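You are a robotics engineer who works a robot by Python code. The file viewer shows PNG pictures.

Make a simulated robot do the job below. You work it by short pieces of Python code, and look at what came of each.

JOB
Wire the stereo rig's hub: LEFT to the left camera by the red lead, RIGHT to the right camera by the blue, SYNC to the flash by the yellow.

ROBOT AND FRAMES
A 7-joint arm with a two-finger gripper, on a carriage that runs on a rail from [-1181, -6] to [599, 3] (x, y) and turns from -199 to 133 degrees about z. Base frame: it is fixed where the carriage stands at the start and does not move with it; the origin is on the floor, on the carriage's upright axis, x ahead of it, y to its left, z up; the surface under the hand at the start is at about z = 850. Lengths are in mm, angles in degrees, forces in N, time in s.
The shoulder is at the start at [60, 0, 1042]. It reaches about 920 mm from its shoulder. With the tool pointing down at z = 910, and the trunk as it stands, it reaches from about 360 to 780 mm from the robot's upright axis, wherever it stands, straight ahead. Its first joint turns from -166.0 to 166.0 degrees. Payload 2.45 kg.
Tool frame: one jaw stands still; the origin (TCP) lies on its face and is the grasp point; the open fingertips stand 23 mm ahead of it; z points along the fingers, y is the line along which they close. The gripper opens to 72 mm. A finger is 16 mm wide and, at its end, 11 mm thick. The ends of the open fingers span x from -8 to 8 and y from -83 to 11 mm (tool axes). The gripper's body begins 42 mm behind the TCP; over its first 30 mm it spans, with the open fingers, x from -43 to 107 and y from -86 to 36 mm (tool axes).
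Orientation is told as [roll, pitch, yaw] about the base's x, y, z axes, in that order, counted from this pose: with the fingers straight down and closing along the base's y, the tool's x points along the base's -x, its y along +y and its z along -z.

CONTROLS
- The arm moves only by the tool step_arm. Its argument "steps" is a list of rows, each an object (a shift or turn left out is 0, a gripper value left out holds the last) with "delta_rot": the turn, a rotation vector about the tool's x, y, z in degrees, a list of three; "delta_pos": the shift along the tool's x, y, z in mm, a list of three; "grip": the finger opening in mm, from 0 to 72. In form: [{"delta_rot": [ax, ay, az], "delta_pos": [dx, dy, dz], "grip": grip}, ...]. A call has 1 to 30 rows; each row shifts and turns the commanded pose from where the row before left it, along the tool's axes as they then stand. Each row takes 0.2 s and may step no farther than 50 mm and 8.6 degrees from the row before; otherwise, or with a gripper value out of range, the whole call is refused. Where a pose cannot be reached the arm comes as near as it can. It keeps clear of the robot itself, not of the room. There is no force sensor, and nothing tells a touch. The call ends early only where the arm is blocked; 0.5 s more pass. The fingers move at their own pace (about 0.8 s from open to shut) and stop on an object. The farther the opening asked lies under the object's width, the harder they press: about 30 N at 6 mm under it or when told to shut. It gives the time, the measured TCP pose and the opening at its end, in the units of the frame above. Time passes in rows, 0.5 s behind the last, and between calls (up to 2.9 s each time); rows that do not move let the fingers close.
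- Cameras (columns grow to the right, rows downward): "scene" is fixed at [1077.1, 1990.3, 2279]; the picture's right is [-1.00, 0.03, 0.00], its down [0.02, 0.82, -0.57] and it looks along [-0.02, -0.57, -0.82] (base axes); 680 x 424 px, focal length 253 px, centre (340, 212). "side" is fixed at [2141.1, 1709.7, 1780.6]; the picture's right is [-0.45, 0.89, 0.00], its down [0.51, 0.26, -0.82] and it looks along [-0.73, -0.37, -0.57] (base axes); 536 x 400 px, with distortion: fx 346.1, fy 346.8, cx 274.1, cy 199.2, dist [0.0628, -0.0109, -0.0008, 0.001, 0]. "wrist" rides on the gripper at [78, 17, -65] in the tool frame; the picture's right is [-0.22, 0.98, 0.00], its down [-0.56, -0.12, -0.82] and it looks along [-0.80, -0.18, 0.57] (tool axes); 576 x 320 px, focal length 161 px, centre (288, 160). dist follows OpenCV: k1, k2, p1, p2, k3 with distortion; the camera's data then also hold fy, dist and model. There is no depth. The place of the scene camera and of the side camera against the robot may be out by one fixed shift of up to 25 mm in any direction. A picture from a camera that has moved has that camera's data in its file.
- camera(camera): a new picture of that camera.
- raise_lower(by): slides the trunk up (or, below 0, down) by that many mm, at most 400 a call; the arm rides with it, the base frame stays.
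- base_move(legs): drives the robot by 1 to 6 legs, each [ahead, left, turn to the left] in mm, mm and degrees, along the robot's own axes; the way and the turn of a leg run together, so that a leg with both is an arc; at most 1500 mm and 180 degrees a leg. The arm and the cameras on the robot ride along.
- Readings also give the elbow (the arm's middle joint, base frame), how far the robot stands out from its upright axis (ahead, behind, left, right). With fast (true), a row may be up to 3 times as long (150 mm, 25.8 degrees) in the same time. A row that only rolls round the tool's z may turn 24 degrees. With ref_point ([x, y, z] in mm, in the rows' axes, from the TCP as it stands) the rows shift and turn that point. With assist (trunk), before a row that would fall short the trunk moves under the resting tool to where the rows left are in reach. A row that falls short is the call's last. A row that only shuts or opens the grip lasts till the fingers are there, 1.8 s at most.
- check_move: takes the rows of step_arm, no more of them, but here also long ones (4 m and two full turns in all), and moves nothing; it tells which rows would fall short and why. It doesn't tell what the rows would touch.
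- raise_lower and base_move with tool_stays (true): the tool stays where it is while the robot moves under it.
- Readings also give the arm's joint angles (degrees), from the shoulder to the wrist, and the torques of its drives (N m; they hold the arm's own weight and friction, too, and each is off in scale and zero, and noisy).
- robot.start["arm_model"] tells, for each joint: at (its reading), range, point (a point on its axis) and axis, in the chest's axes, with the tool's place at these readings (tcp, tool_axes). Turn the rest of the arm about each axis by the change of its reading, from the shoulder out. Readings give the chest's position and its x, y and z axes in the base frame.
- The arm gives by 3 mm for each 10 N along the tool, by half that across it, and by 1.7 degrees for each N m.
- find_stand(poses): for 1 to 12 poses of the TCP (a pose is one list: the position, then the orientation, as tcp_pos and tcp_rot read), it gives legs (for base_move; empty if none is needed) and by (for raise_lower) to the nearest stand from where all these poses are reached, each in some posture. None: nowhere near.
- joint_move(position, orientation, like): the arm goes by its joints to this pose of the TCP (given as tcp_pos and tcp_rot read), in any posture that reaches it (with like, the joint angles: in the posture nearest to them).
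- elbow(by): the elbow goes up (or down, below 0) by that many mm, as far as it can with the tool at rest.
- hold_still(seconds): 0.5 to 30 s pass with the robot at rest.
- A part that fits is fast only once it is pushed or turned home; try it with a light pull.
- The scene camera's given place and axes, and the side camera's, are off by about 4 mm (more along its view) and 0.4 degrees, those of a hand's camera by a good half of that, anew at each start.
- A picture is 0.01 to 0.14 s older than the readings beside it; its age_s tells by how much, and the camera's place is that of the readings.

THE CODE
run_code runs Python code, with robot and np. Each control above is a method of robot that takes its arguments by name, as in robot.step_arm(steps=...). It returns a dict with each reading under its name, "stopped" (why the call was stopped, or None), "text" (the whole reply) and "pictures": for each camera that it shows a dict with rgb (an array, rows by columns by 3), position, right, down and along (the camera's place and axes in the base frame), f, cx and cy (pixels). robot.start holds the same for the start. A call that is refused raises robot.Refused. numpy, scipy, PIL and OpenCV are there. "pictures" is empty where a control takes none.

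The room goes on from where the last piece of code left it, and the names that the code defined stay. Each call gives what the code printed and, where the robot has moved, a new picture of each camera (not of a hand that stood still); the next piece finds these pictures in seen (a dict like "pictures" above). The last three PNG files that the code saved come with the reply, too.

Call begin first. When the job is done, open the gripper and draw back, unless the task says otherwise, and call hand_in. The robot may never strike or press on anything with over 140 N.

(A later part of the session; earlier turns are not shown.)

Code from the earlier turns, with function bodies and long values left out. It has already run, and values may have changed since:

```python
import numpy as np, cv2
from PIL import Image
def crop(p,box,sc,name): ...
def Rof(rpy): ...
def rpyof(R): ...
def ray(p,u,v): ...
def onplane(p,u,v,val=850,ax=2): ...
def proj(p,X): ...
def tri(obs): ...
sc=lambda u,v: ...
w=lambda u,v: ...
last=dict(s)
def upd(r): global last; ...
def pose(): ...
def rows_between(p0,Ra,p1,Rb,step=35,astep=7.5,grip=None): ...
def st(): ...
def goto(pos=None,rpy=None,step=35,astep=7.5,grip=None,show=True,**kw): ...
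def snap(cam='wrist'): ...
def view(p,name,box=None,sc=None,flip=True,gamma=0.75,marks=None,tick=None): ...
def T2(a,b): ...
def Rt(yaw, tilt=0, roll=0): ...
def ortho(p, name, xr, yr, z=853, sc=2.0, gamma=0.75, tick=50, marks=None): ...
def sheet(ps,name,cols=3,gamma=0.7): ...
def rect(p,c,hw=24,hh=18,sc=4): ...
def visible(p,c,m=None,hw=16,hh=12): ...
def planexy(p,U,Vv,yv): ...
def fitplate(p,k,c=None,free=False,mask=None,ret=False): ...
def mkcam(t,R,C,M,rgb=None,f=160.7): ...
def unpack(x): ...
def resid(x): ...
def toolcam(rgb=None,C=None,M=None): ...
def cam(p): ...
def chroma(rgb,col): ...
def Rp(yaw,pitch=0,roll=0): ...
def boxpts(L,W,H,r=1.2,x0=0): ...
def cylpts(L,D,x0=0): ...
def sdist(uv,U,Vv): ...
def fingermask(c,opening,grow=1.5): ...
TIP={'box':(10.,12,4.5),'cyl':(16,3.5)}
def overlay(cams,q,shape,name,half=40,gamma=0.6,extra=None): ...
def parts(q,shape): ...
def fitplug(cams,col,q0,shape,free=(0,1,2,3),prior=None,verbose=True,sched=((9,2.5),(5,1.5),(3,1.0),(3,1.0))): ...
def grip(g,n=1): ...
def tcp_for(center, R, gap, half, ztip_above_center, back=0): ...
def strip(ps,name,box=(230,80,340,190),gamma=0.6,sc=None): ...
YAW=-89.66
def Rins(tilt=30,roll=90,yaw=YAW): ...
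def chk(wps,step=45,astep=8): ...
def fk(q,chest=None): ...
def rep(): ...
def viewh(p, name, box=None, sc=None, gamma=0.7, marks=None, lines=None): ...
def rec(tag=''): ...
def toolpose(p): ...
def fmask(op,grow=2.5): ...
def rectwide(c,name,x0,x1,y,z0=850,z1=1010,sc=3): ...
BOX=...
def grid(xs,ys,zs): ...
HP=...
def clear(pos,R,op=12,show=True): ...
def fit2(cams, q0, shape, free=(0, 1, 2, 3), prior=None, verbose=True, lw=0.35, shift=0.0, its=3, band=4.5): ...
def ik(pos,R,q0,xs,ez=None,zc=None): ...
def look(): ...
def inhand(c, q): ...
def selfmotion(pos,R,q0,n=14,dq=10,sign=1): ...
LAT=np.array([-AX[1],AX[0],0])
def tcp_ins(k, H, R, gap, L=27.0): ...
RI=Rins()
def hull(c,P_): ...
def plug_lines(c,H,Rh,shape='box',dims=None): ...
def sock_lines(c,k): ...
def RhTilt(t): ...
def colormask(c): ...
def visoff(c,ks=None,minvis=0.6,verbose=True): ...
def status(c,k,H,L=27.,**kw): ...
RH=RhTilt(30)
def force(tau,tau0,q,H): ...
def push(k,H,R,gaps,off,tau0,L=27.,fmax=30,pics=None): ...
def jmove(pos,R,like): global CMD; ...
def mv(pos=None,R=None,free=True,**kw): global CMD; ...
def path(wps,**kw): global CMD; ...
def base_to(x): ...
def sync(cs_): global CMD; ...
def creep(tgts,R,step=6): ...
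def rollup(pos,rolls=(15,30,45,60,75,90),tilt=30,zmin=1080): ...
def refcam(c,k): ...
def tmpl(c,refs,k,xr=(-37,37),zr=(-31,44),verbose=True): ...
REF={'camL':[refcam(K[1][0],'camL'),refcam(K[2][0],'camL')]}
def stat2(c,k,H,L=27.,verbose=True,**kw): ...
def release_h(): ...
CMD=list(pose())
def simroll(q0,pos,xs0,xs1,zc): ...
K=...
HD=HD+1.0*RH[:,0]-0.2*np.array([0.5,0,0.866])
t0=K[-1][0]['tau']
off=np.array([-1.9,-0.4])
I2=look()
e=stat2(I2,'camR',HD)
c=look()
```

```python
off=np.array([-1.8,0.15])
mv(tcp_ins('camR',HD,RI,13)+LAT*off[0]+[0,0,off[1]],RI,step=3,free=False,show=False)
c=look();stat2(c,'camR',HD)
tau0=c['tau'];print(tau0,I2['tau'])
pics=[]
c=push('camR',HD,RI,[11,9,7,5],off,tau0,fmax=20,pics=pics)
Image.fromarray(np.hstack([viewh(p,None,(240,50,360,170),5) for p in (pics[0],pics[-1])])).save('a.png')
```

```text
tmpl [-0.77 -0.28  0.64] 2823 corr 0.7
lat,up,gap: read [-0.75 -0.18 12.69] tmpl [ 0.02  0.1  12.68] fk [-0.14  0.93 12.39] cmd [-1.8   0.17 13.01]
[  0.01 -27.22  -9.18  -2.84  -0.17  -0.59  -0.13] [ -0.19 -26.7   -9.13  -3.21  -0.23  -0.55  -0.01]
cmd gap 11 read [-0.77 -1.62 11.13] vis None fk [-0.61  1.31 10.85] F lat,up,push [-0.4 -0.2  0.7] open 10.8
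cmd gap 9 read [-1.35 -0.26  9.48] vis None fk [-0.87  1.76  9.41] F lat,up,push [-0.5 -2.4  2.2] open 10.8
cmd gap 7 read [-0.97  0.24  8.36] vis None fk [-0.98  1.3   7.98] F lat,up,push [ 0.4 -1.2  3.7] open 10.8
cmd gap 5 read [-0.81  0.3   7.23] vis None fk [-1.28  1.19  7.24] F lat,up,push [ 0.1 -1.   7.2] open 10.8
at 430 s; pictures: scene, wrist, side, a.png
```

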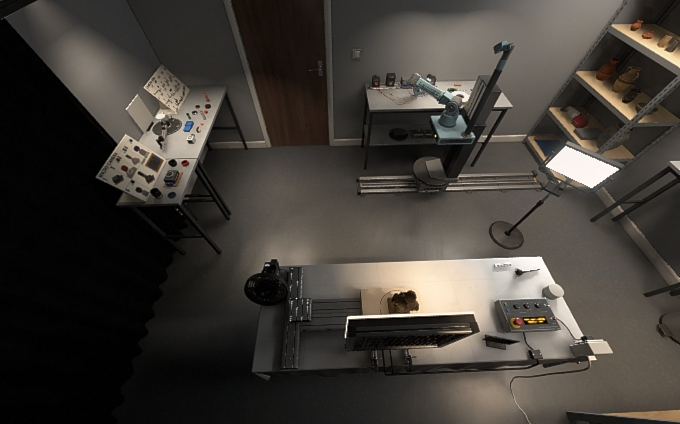

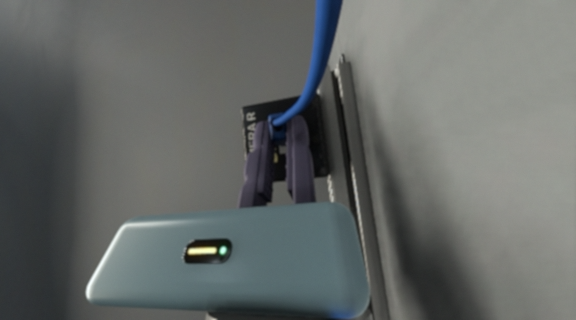

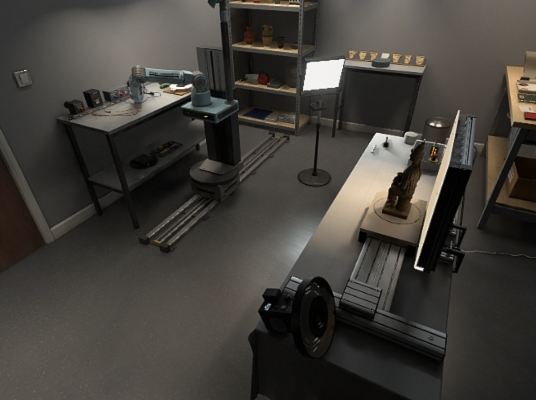

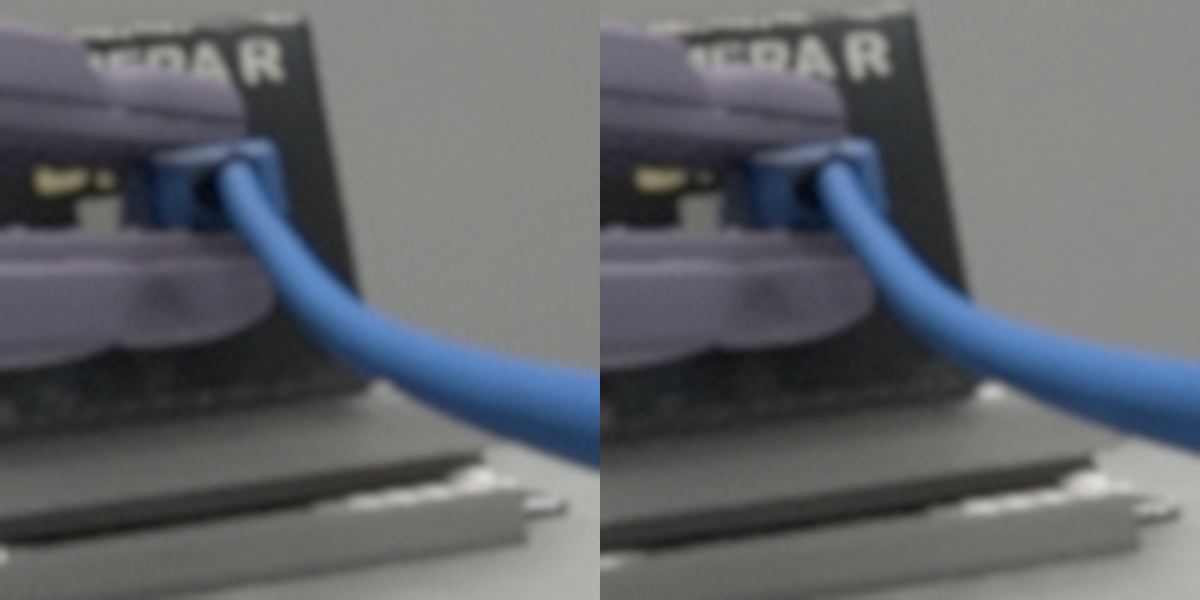

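```python
c=push('camR',HD,RI,[3,1,-0.5,-2,-3.5,-5,-6.3],off,tau0,fmax=23,pics=pics)
Image.fromarray(np.hstack([viewh(p,None,(240,50,360,170),5) for p in (pics[0],pics[-1])])).save('a.png')
```

```text
cmd gap 3 read [-0.96 -0.83  6.31] vis None fk [-1.95  0.94  5.75] F lat,up,push [ 0.6 -0.5 10. ] open 10.8
cmd gap 1 read [0.07 0.54 5.58] vis None fk [-1.06  1.06  5.  ] F lat,up,push [ 1.  -2.9 11.8] open 10.8
cmd gap -0.5 read [-1.17 -0.62  2.81] vis None fk [-1.69  1.32  3.03] F lat,up,push [ 0.5 -1.5 10.4] open 10.8
cmd gap -2 read [-0.38  0.34  1.7 ] vis None fk [-1.51  1.19  0.81] F lat,up,push [-0.1 -3.2 10.3] open 10.8
cmd gap -3.5 read [-0.38  0.35  1.5 ] vis None fk [-1.07  1.21  0.61] F lat,up,push [ 0.1 -3.8 12.9] open 10.8
cmd gap -5 read [-0.37  0.32  1.43] vis None fk [-0.83 -0.78  0.02] F lat,up,push [ 0.2 -3.3 17.1] open 10.8
cmd gap -6.3 read [-0.28  0.09  2.03] vis None fk [-1.   -0.26  0.21] F lat,up,push [ 0.4 -0.9 23.2] open 10.8
force limit
at 433 s; pictures: scene, wrist, side, a.png
```

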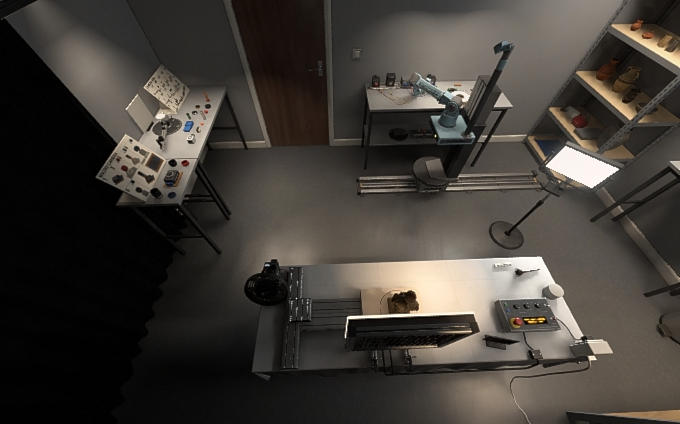

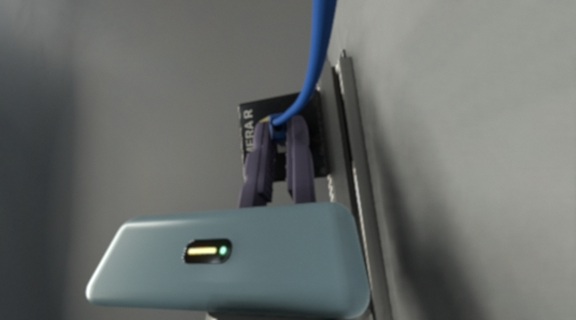

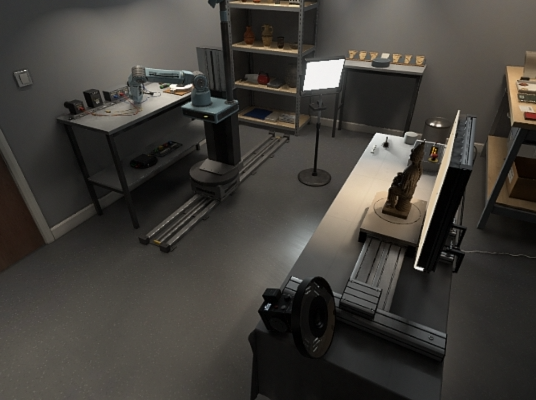

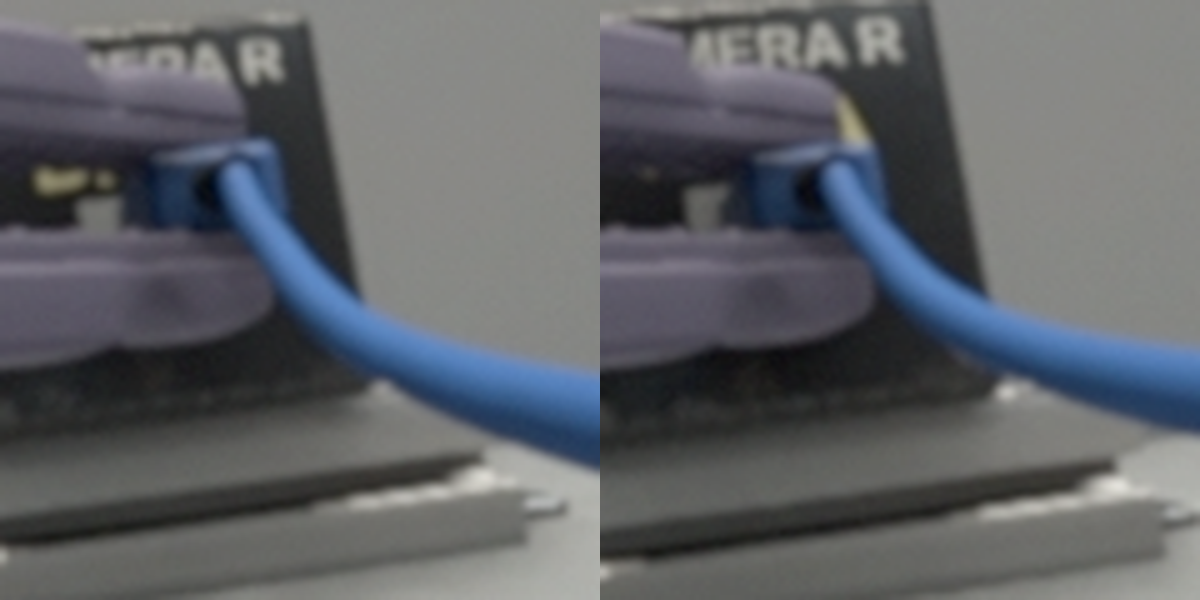

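```python
c=push('camR',HD,RI,[-3,0,1.5,2.5,0],off,tau0,fmax=28)
```

```text
cmd gap -3 read [-0.44  1.    1.4 ] vis None fk [-1.62 -0.7   0.21] F lat,up,push [ 1.9 -0.7 11.3] open 10.8
cmd gap 0 read [-0.48  1.    1.47] vis None fk [-0.5  -0.38  1.13] F lat,up,push [ 1.6 -0.3  2.1] open 10.8
cmd gap 1.5 read [-0.78  0.82  0.97] vis None fk [-0.67 -0.    1.29] F lat,up,push [ 1.2 -2.7 -3.2] open 10.8
cmd gap 2.5 read [-0.44  0.51  1.1 ] vis None fk [-0.13  0.17  0.84] F lat,up,push [ 1.7 -0.2 -6.1] open 10.8
cmd gap 0 read [-0.83  0.19  1.57] vis None fk [-0.14  0.14  1.38] F lat,up,push [-0.  -2.7  5.1] open 10.8
at 435 s; pictures: scene, wrist, side
```

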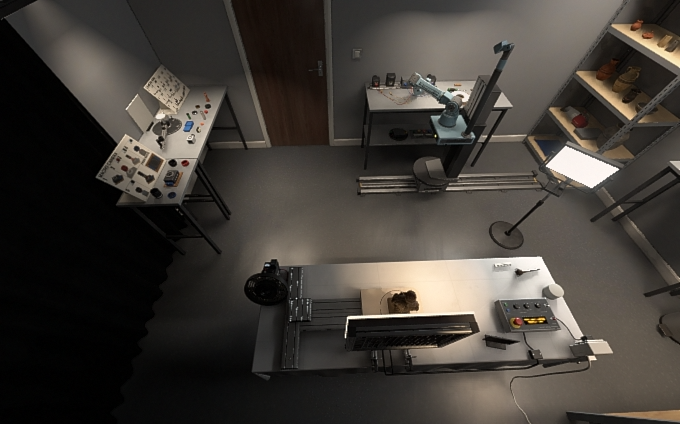

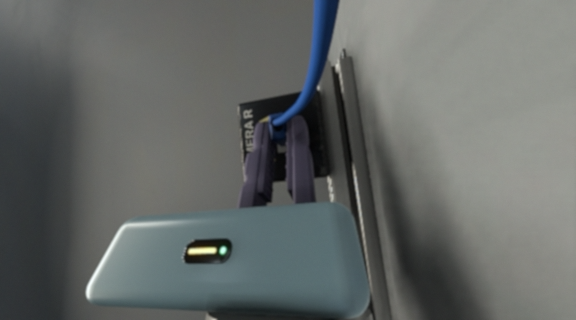

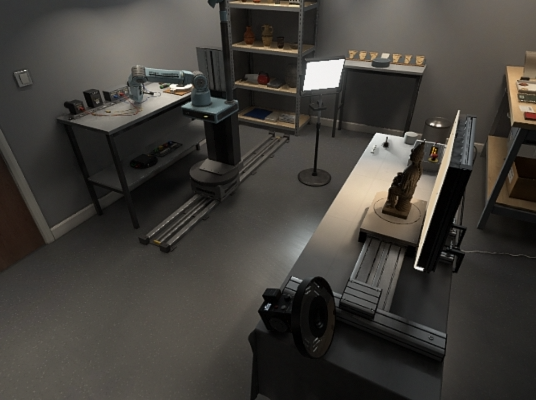

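```python
mv(tcp_ins('camR',HD,RI,1.0)+LAT*off[0]+[0,0,off[1]],RI,step=3,free=False,show=False)
grip(22,1)
mv(CMD[0]+[0,0,-1.5],free=False,show=False)
mv(CMD[0]-RI[:,2]*22,step=6,free=False);J1=look()
Image.fromarray(viewh(J1,None,(220,30,380,190),6)).save('a.png')
print(CMD[0],J1['t'])
```

```text
opening 22.2 [49.1, -573.4, 905.7]
pos [  68.2 -562.7  904.7] err [ 1.64 -1.17  0.14] rerr [-0.35 -0.2  -0.04] open 22.2 tau [0.51, -26.99, -8.92, -3.84, -0.24, -0.63, -0.1]
[  66.56 -561.53  904.56] [  67.76 -562.42  905.02]
at 438 s; pictures: scene, wrist, side, a.png
```

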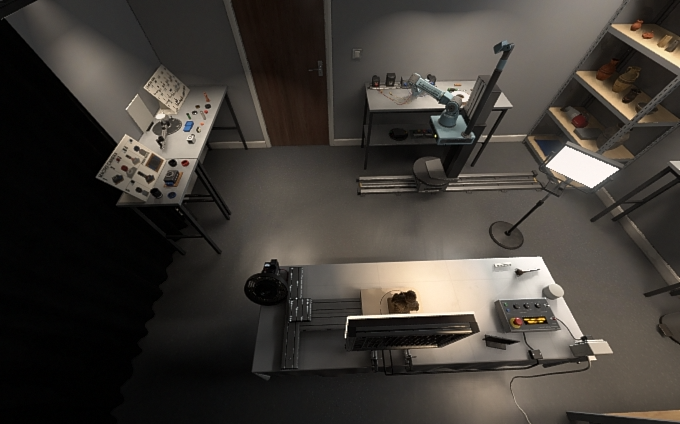

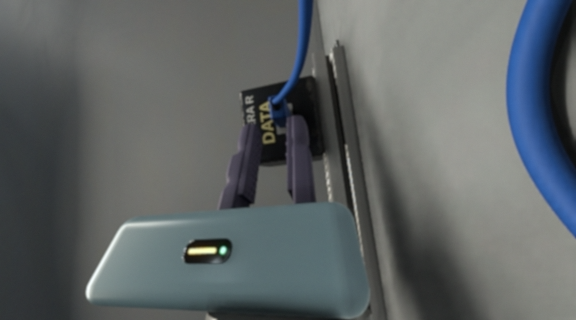

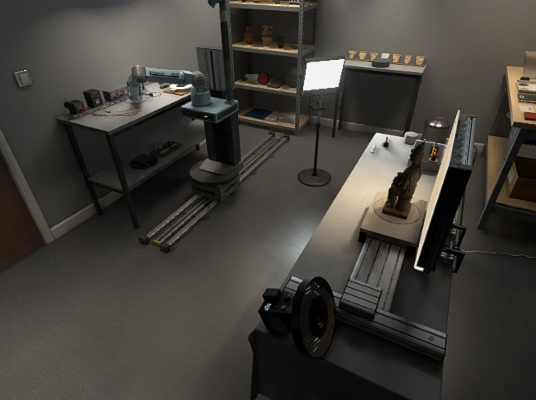

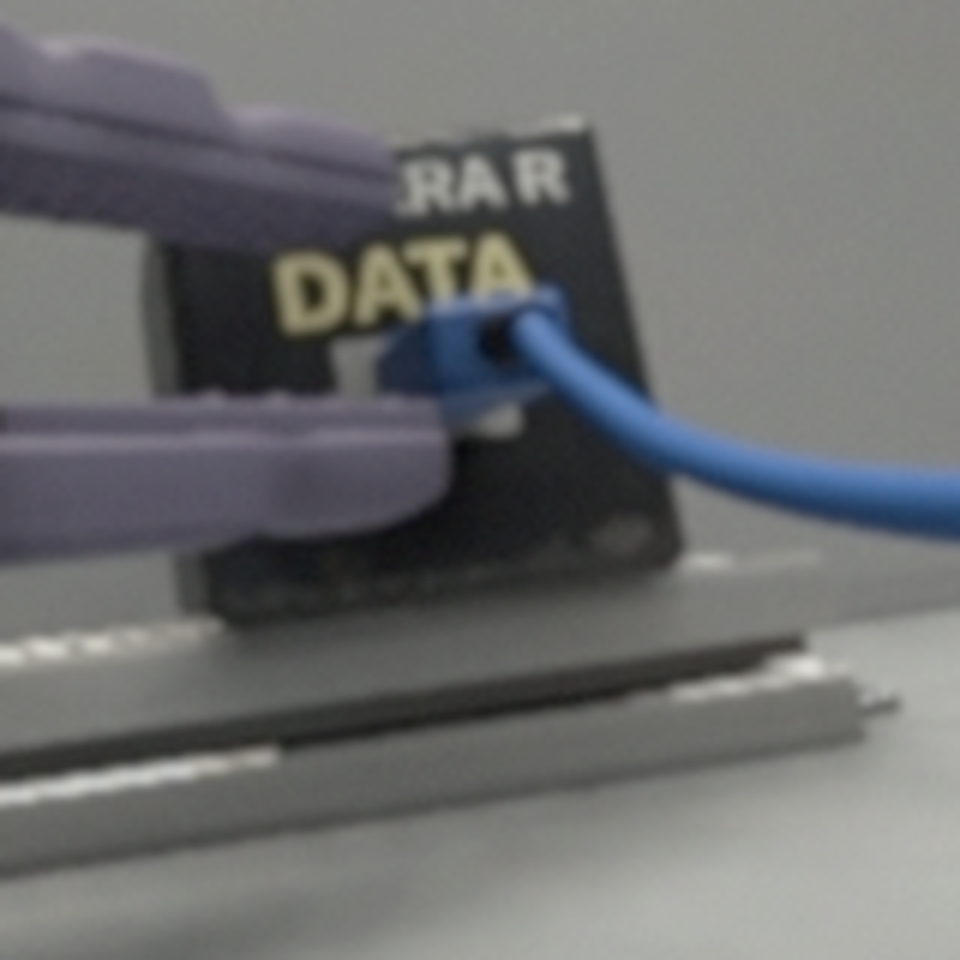

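```python
mv(CMD[0]-RI[:,2]*6+[0,0,2],step=6,free=False)
mv(CMD[0]-RI[:,2]*3+[0,0,25],step=8);J2=look()
mv(CMD[0]+[0,8,30],step=10);J3=look()
Image.fromarray(np.vstack([J2['rgb'],J3['rgb']])).resize((1152,1280),Image.BICUBIC).save('a.png')
```

```text
pos [  71.5 -558.   906.1] err [-0.24  0.5  -0.46] rerr [-0.35 -0.2  -0.04] open 22.2 tau [0.09, -27.28, -8.45, -3.5, -0.14, -0.67, -0.08]
pos [  76.5 -556.6  931.1] err [ 2.17  0.39 -0.46] rerr [-0.16 -0.32 -0.04] open 22.2 tau [0.61, -25.97, -8.9, -4.29, -0.16, -0.65, -0.07]
pos [  76.5 -547.1  959.8] err [ 1.73  1.81 -1.67] rerr [-0.13 -0.26 -0.03] open 22.2 tau [0.08, -26.51, -8.82, -4.03, -0.26, -0.66, -0.02]
at 442 s; pictures: scene, wrist, side, a.png
```

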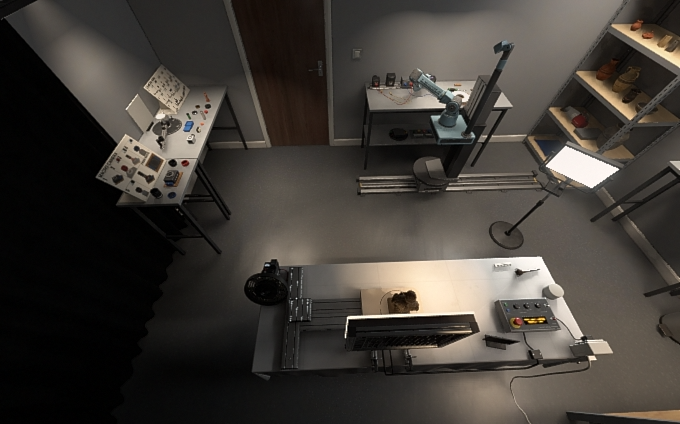

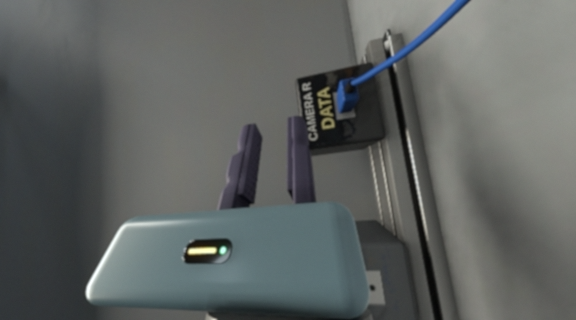

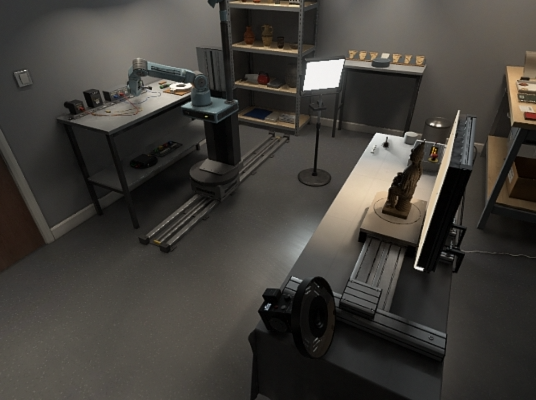

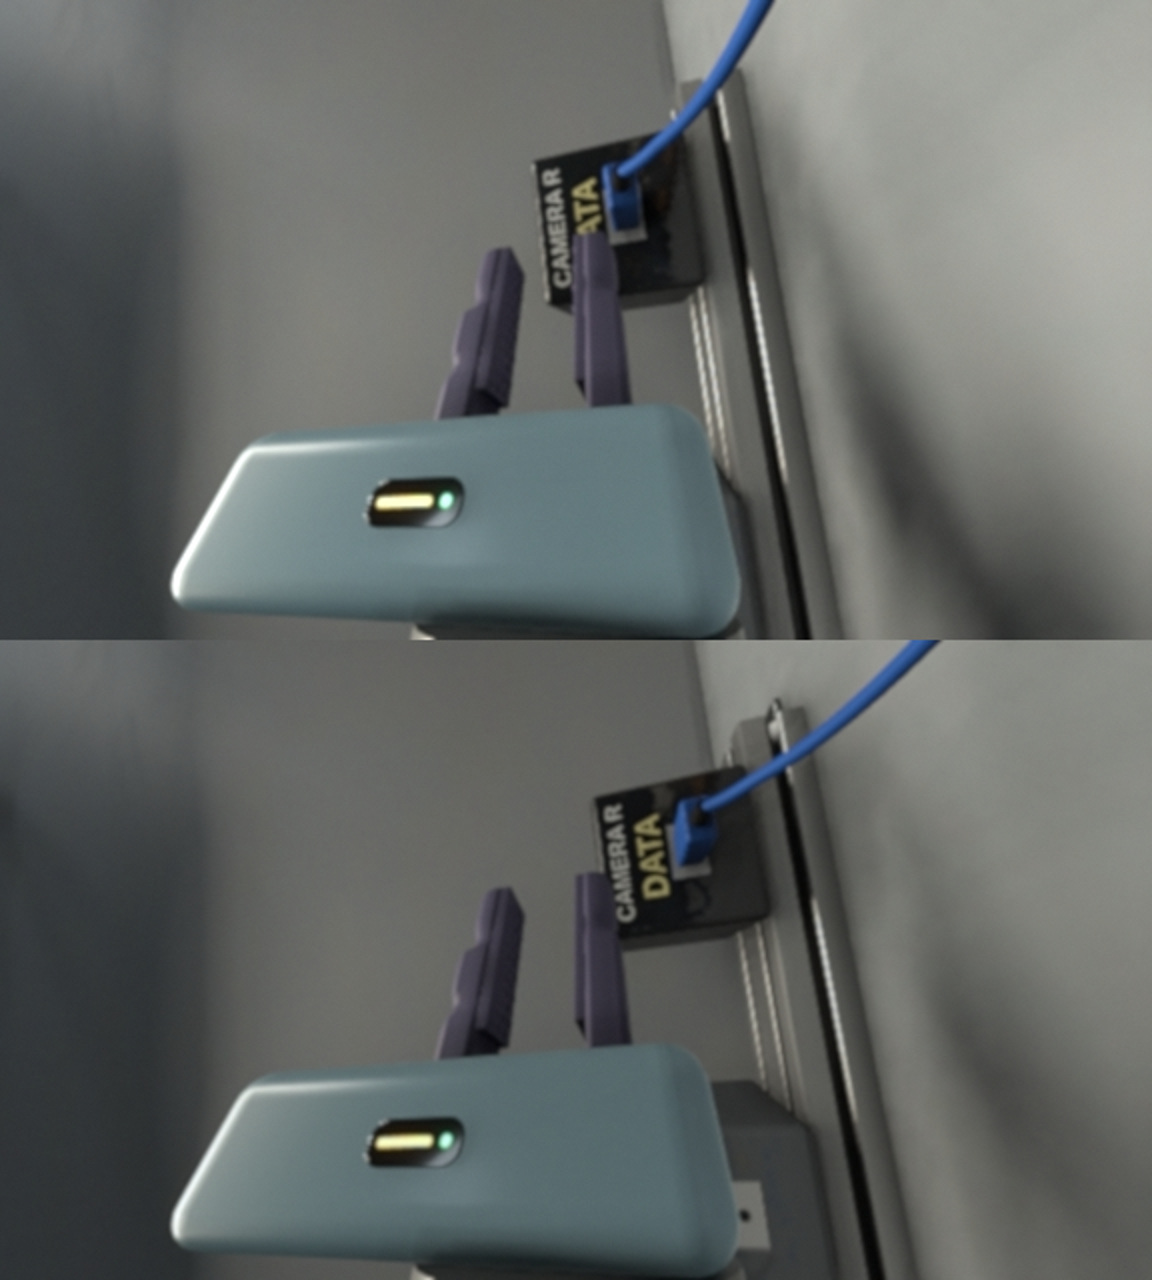

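```python
mv([76,-530,1000],step=15)
mv([60,-440,1130],step=25)
print(last['text'])
```

```text
pos [  75.9 -530.  1000.5] err [-0.1  0.   0.5] rerr [-0.1  -0.21 -0.03] open 22.2 tau [-0.25, -24.91, -8.09, -5.32, -0.14, -0.64, -0.09]
pos [  61.8 -440.7 1132.1] err [ 1.8 -0.7  2.1] rerr [-0.03 -0.25 -0.02] open 22.2 tau [0.11, -16.85, -6.45, -7.92, -0.36, -0.63, -0.13]
time_s: 444.4
tcp_pos: [61.8, -440.7, 1132.1]
tcp_rot: [-89.7, -0.3, -59.7]
opening: 22.2
joint angles: [14.1, 41.6, -64.1, 125.4, 118.2, -62.1, -106.4]
joint torques: [0.11, -16.85, -6.45, -7.92, -0.36, -0.63, -0.13]
elbow: [292.5, -101.4, 1329.0]
joints allow a turn about the tool's z of: [340.0, -70.0]
trunk travel left (down, up): [-523.0, 67.0]
robot x, y, heading: [-36.3, 1.6, -0.1]
stands out: [844.0, 1357.0, 219.0, 460.0]
chest position: [-35.1, 0.3, 1038.7]
chest axes: [[1.0, 0.0002, 0.0002], [-0.0002, 1.0, -0.0002], [-0.0002, 0.0002, 1.0]]
at 444 s; pictures: scene, wrist, side
```

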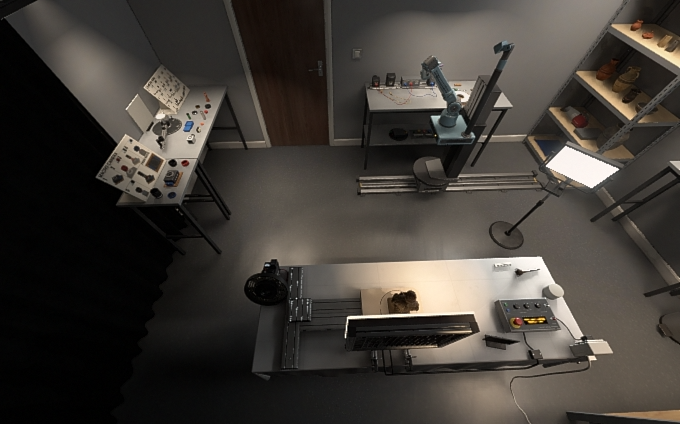

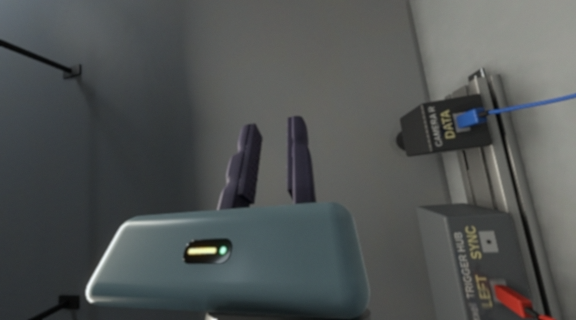

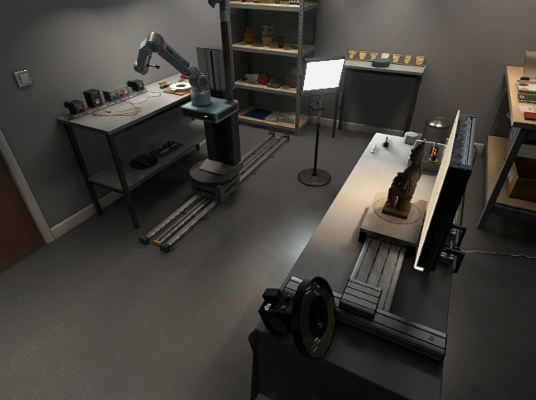

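```python
print(BOX)
r=upd(robot.base_move(legs=[[286,0,0]]));print(r['stopped'],r['tcp_pos']);CMD=list(pose())
jmove([300,-380,1150],Rt(-90,-35),[60,25,-42,104,-20,115,-55]);rep()
mv([330,-370,1100],Rt(-90,-40),grip=72,wait=2);V1=look()
ortho(V1,'a.png',(-50,710),(-640,-240),sc=2)
view(V1,'b.png')
```

```text
{'flash': ([421, -670, 850], [503, -597.8, 988]), 'camL': ([577, -700, 850], [647, -597, 954]), 'hub': ([157, -670, 850], [347, -598.5, 953]), 'camR': ([-3, -700, 850], [68, -599.8, 954]), 'rail': ([-30, -680, 850], [672, -597, 882]), 'table': ([-660, -730, 800], [705, -250, 850.3]), 'ring': ([-330, -487, 850], [-84, -285, 862]), 'ring2': ([-310, -490, 850], [-110, -290, 900]), 'driver': ([-300, -580, 850], [-135, -535, 882])}
None [344.4, -439.6, 1130.2]
   fk [ 300.04 -380.12 1148.95] elbow [ 405. -189. 1386.] ax6 [ 0.36 -0.36 -0.86] q [55.1, 28.0, -51.7, 95.4, -33.8, 125.9, -65.7]
[ 0.8  0.1 -1.1]
   fk [ 300.04 -380.12 1148.95] elbow [ 405. -189. 1386.] ax6 [ 0.36 -0.36 -0.86] q [55.1, 28.0, -51.7, 95.4, -33.8, 125.9, -65.7]
pos [ 328.5 -368.4 1101.3] err [-1.5  1.6  1.3] rerr [-0.   -0.08 -0.06] open 72.2 tau [-0.33, -20.38, -4.02, -10.01, -0.26, 0.48, 0.07]
b.png box [0, 0, 576, 320] sc 2.431 size (1400, 777)
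at 455 s; pictures: scene, wrist, side, a.png, b.png
```

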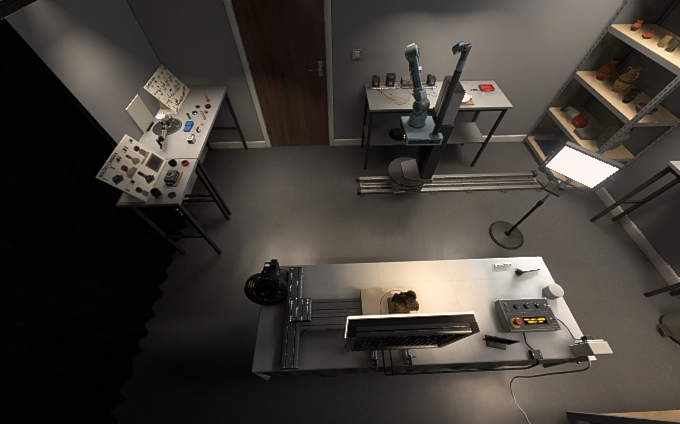

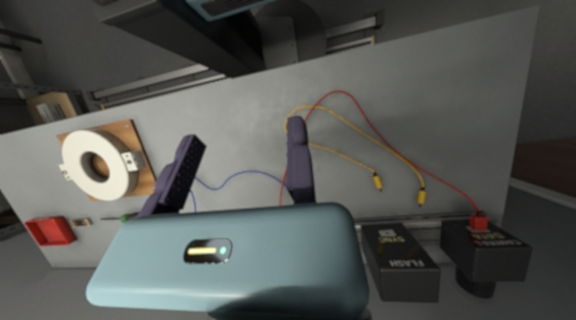

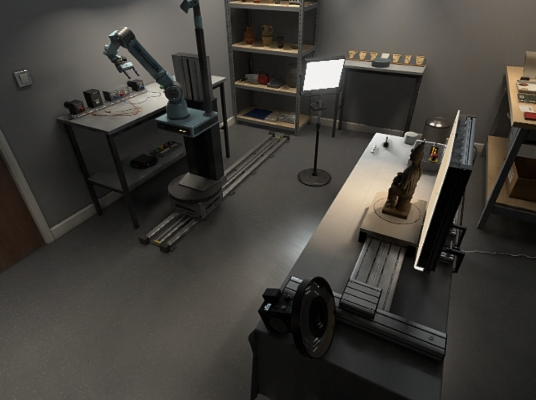

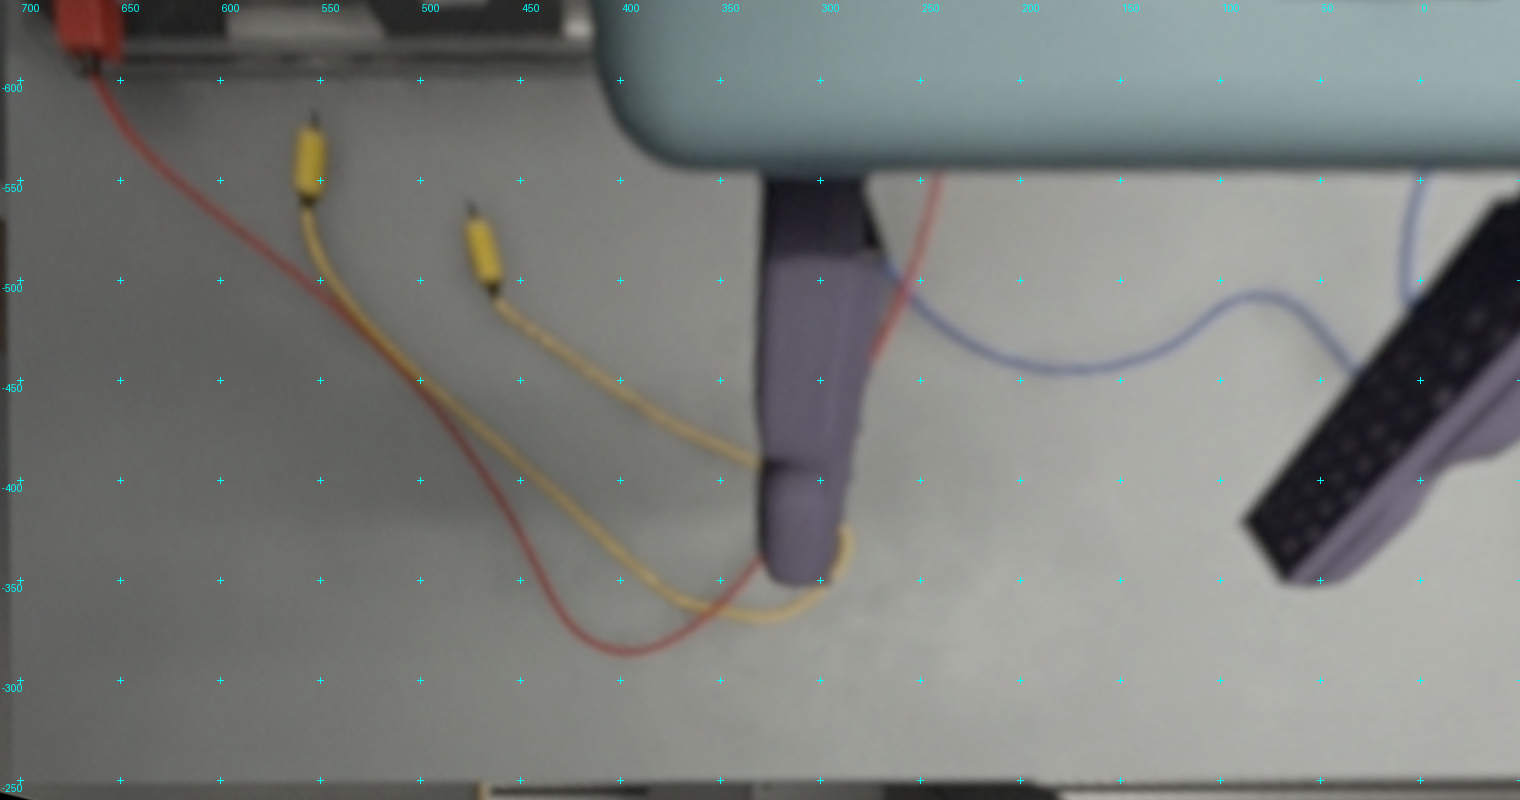

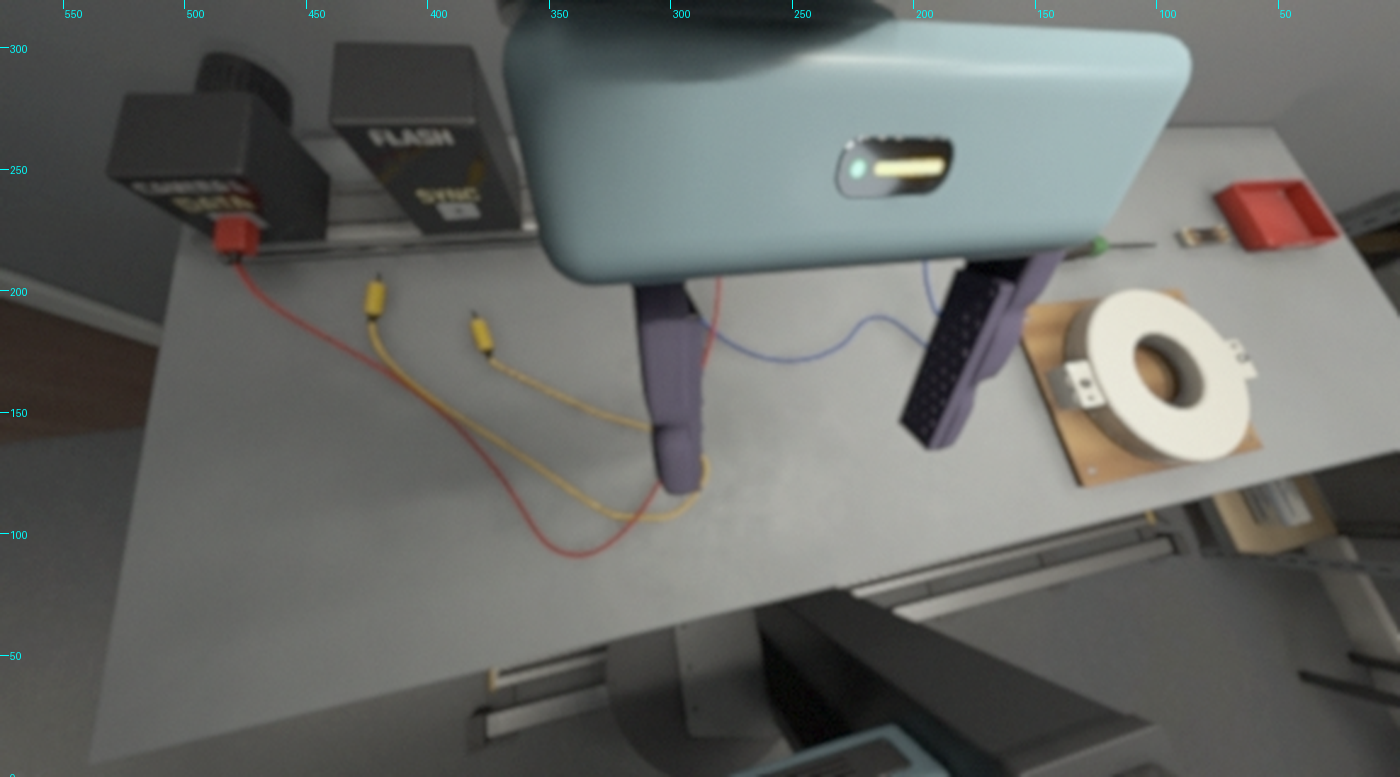

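```python
print(TIP); print({k:(v.min(0),v.max(0)) for k,v in HP.items()})
P1=np.array([468,-514,856.4])
Y1=[]
poses=[(np.array([478,-470,960.]),Rt(-75,-10)),(np.array([450,-480,930.]),Rt(-55,0)),(np.array([478,-490,915.]),Rt(-85,10))]
for p,R in poses: clear(p,R,45)
for p,R in poses:
    mv(p,R,grip=45,wait=2);Y1.append(look())
q1=fitplug(Y1,'yellow',[468,-514,856.4,-75,0,0,26,12.5,12.5],'cyl',free=(0,1,2,3,6,7))
overlay(Y1,q1,'cyl','a.png',half=30)
```

```text
{'box': (10.0, 12, 4.5), 'cyl': (16, 3.5)}
{'body': (array([-43., -86., -72.]), array([ 43.,  36., -42.])), 'cam': (array([ 43.,  -5., -72.]), array([107.,  36., -42.])), 'wrist': (array([ -45.,  -45., -200.]), array([ 45.,  45., -80.]))}
clear []
clear []
clear []
pos [ 478.  -469.8  958.9] err [ 0.   0.2 -1.1] rerr [0.1  0.03 0.2 ] open 45.0 tau [0.0, -25.13, -6.12, -8.78, 0.09, 0.18, 0.01]
pos [ 449.6 -481.3  930.8] err [-0.4 -1.3  0.8] rerr [-0.08 -0.06  0.1 ] open 45.0 tau [-0.31, -24.63, -5.39, -8.68, 0.04, 0.07, 0.0]
pos [ 478.3 -490.6  914. ] err [ 0.3 -0.6 -1. ] rerr [ 0.02 -0.2  -0.27] open 45.0 tau [0.38, -24.41, -5.85, -7.78, 0.0, 0.0, -0.12]
yellow [ 467.22 -511.18  855.46  -75.96    0.      0.     25.91   12.79   12.5 ] rms 0.135
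at 460 s; pictures: scene, wrist, side, a.png
```

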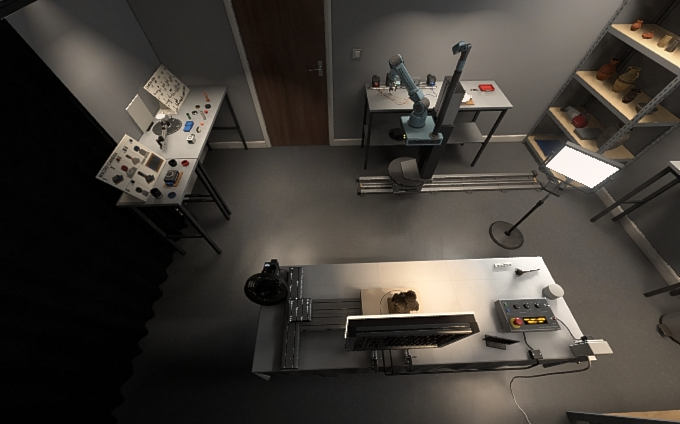

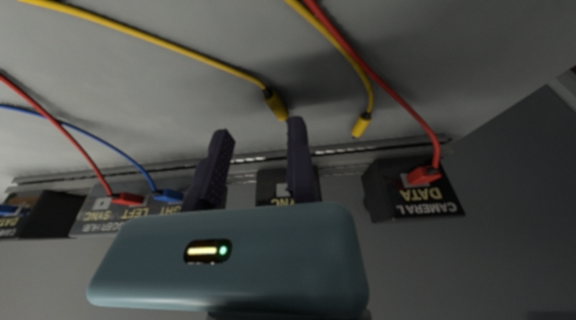

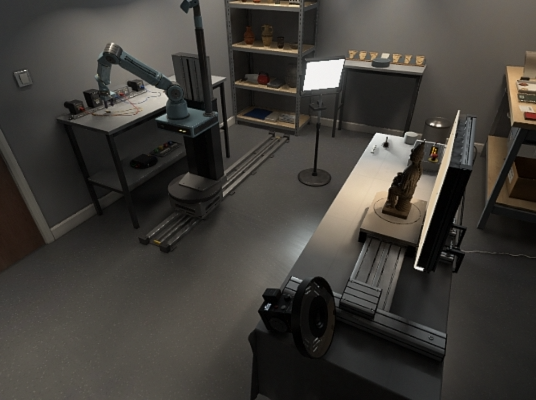

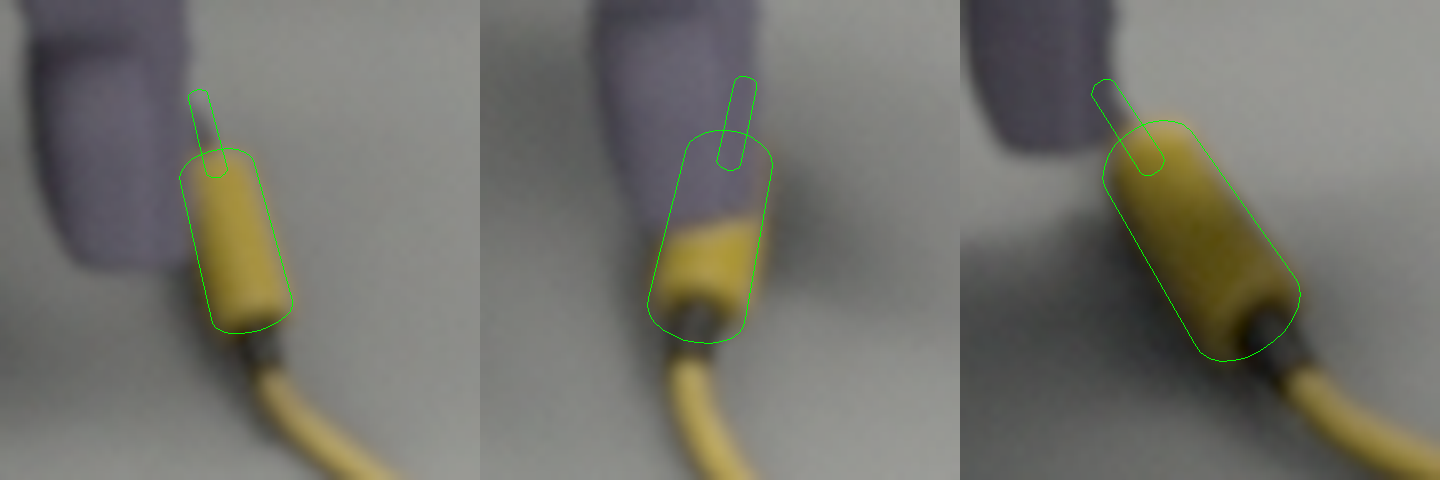

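```python
q1=fitplug(Y1,'yellow',[467.2,-511.5,856.2,-76,0,0,26,12.6,12.6],'cyl',free=(0,1,3))
TY=24
RG=Rt(q1[3],TY)
G=tcp_for([q1[0],q1[1],856.3],RG,2.0,6,-1.9,back=3.5);print(G);clear(G,RG,26)
HY=RG.T@(np.array([q1[0],q1[1],856.3])+RG[:,1]*2.15-G);print('HY',HY)
RY=Rt(YAW,TY)
for k in('SYNC','flash'): print(k,tcp_ins(k,HY,RY,0,26));clear(tcp_ins(k,HY,RY,0,26),RY,22)
mv(G+[0,0,35],RG,grip=26,wait=2);Y1.append(look())
cs=creep([G+[0,0,22],G+[0,0,16]],RG);Y1+=[c for c,p in cs]
print([ (c['t']-p).round(2) for c,p in cs])
q1=fitplug(Y1,'yellow',q1,'cyl',free=(0,1,3))
fitplug(Y1,'yellow',q1,'cyl',free=(0,1,2,3,4))
fitplug(Y1[-3:],'yellow',q1,'cyl',free=(0,1,3))
overlay(Y1[-3:],q1,'cyl','a.png',half=30)
print(REF.keys())
```

```text
yellow [ 467.32 -510.56  856.2   -75.98    0.      0.     26.     12.6    12.6 ] rms 0.143
[ 471.97 -496.15  875.41]
clear [('fingers', 'table', 0.8)]
HY [-3.97 -5.85 22.69]
SYNC [ 197.72 -573.34  930.64]
clear [('fingers', 'hub', 8.3)]
flash [ 467.66 -571.9   930.38]
clear [('body', 'flash', 3.5), ('fingers', 'flash', 9.0)]
pos [ 472.1 -496.9  908.9] err [ 0.13 -0.75 -1.51] rerr [ 0.12 -0.06  0.12] open 25.9 tau [0.57, -22.97, -2.93, -8.49, 0.23, 0.03, -0.08]
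[array([-0.61,  0.55, -0.76]), array([0.64, 0.05, 0.26])]
yellow [ 467.18 -510.68  856.2   -75.36    0.      0.     26.     12.6    12.6 ] rms 0.167
yellow [ 467.16 -511.62  855.53  -76.08   -1.79    0.     26.     12.6    12.6 ] rms 0.163
yellow [ 467.13 -510.8   856.2   -75.12    0.      0.     26.     12.6    12.6 ] rms 0.171
dict_keys(['camL', 'camR'])
at 463 s; pictures: scene, wrist, side, a.png
```

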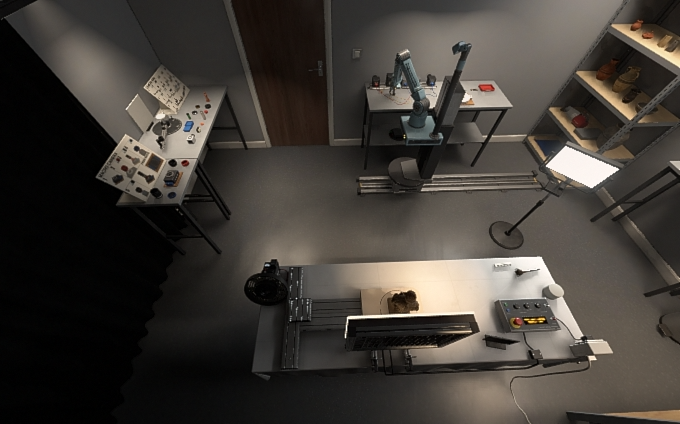

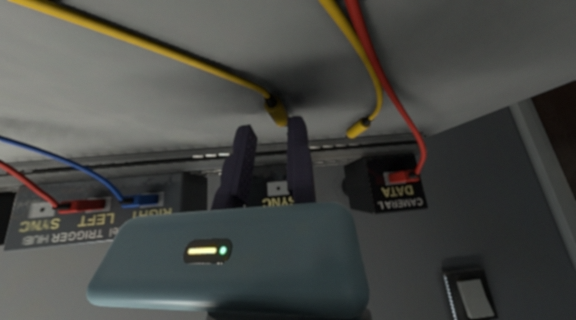

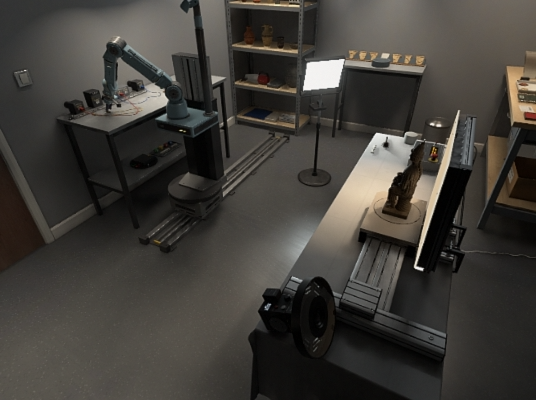

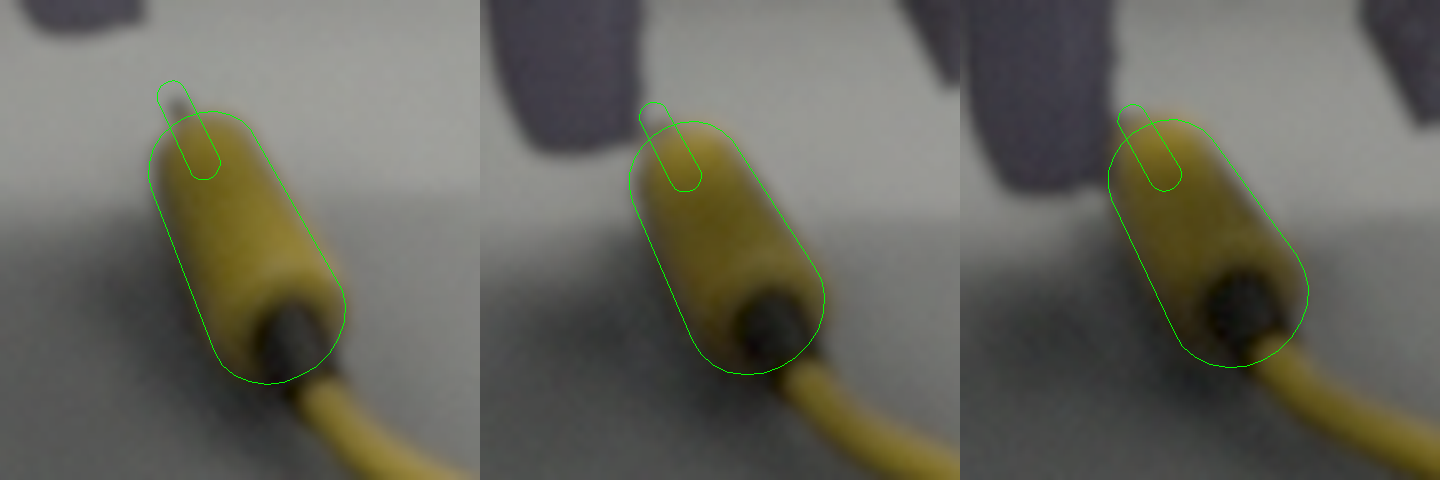

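```python
q1[:4]=[467.15,-511.0,856.3,-75.6]
RG=Rt(q1[3],TY)
G=tcp_for(q1[:3],RG,1.8,6,-1.9,back=3.5)
cs=creep([G+[0,0,10],G+[0,0,5],G+[0,0,2.5]],RG,step=4)
print([ (c['t']-p).round(2) for c,p in cs],[ (c['fk'][0]-p).round(2) for c,p in cs])
cs2=creep([G+[0,0,0.3]],RG,step=3);A0=cs2[0][0];print(A0['t']-G,A0['fk'][0]-G,A0['tau'],cs[-1][0]['tau'])
overlay([cs[1][0],cs[2][0],A0],q1,'cyl','a.png',half=30)
```

```text
[array([-0.05,  0.39, -0.03]), array([-0.49,  0.51, -0.1 ]), array([0.77, 0.26, 0.77])] [array([-0.42,  0.1 ,  0.78]), array([-0.17,  0.16,  0.68]), array([ 0.39, -0.3 ,  0.8 ])]
[0.8  0.93 1.45] [ 0.83 -0.34  2.07] [ -0.48 -23.55  -3.6   -7.18   0.27   0.12  -0.19] [  0.02 -23.66  -3.39  -7.34   0.26   0.11  -0.12]
at 465 s; pictures: scene, wrist, side, a.png
```

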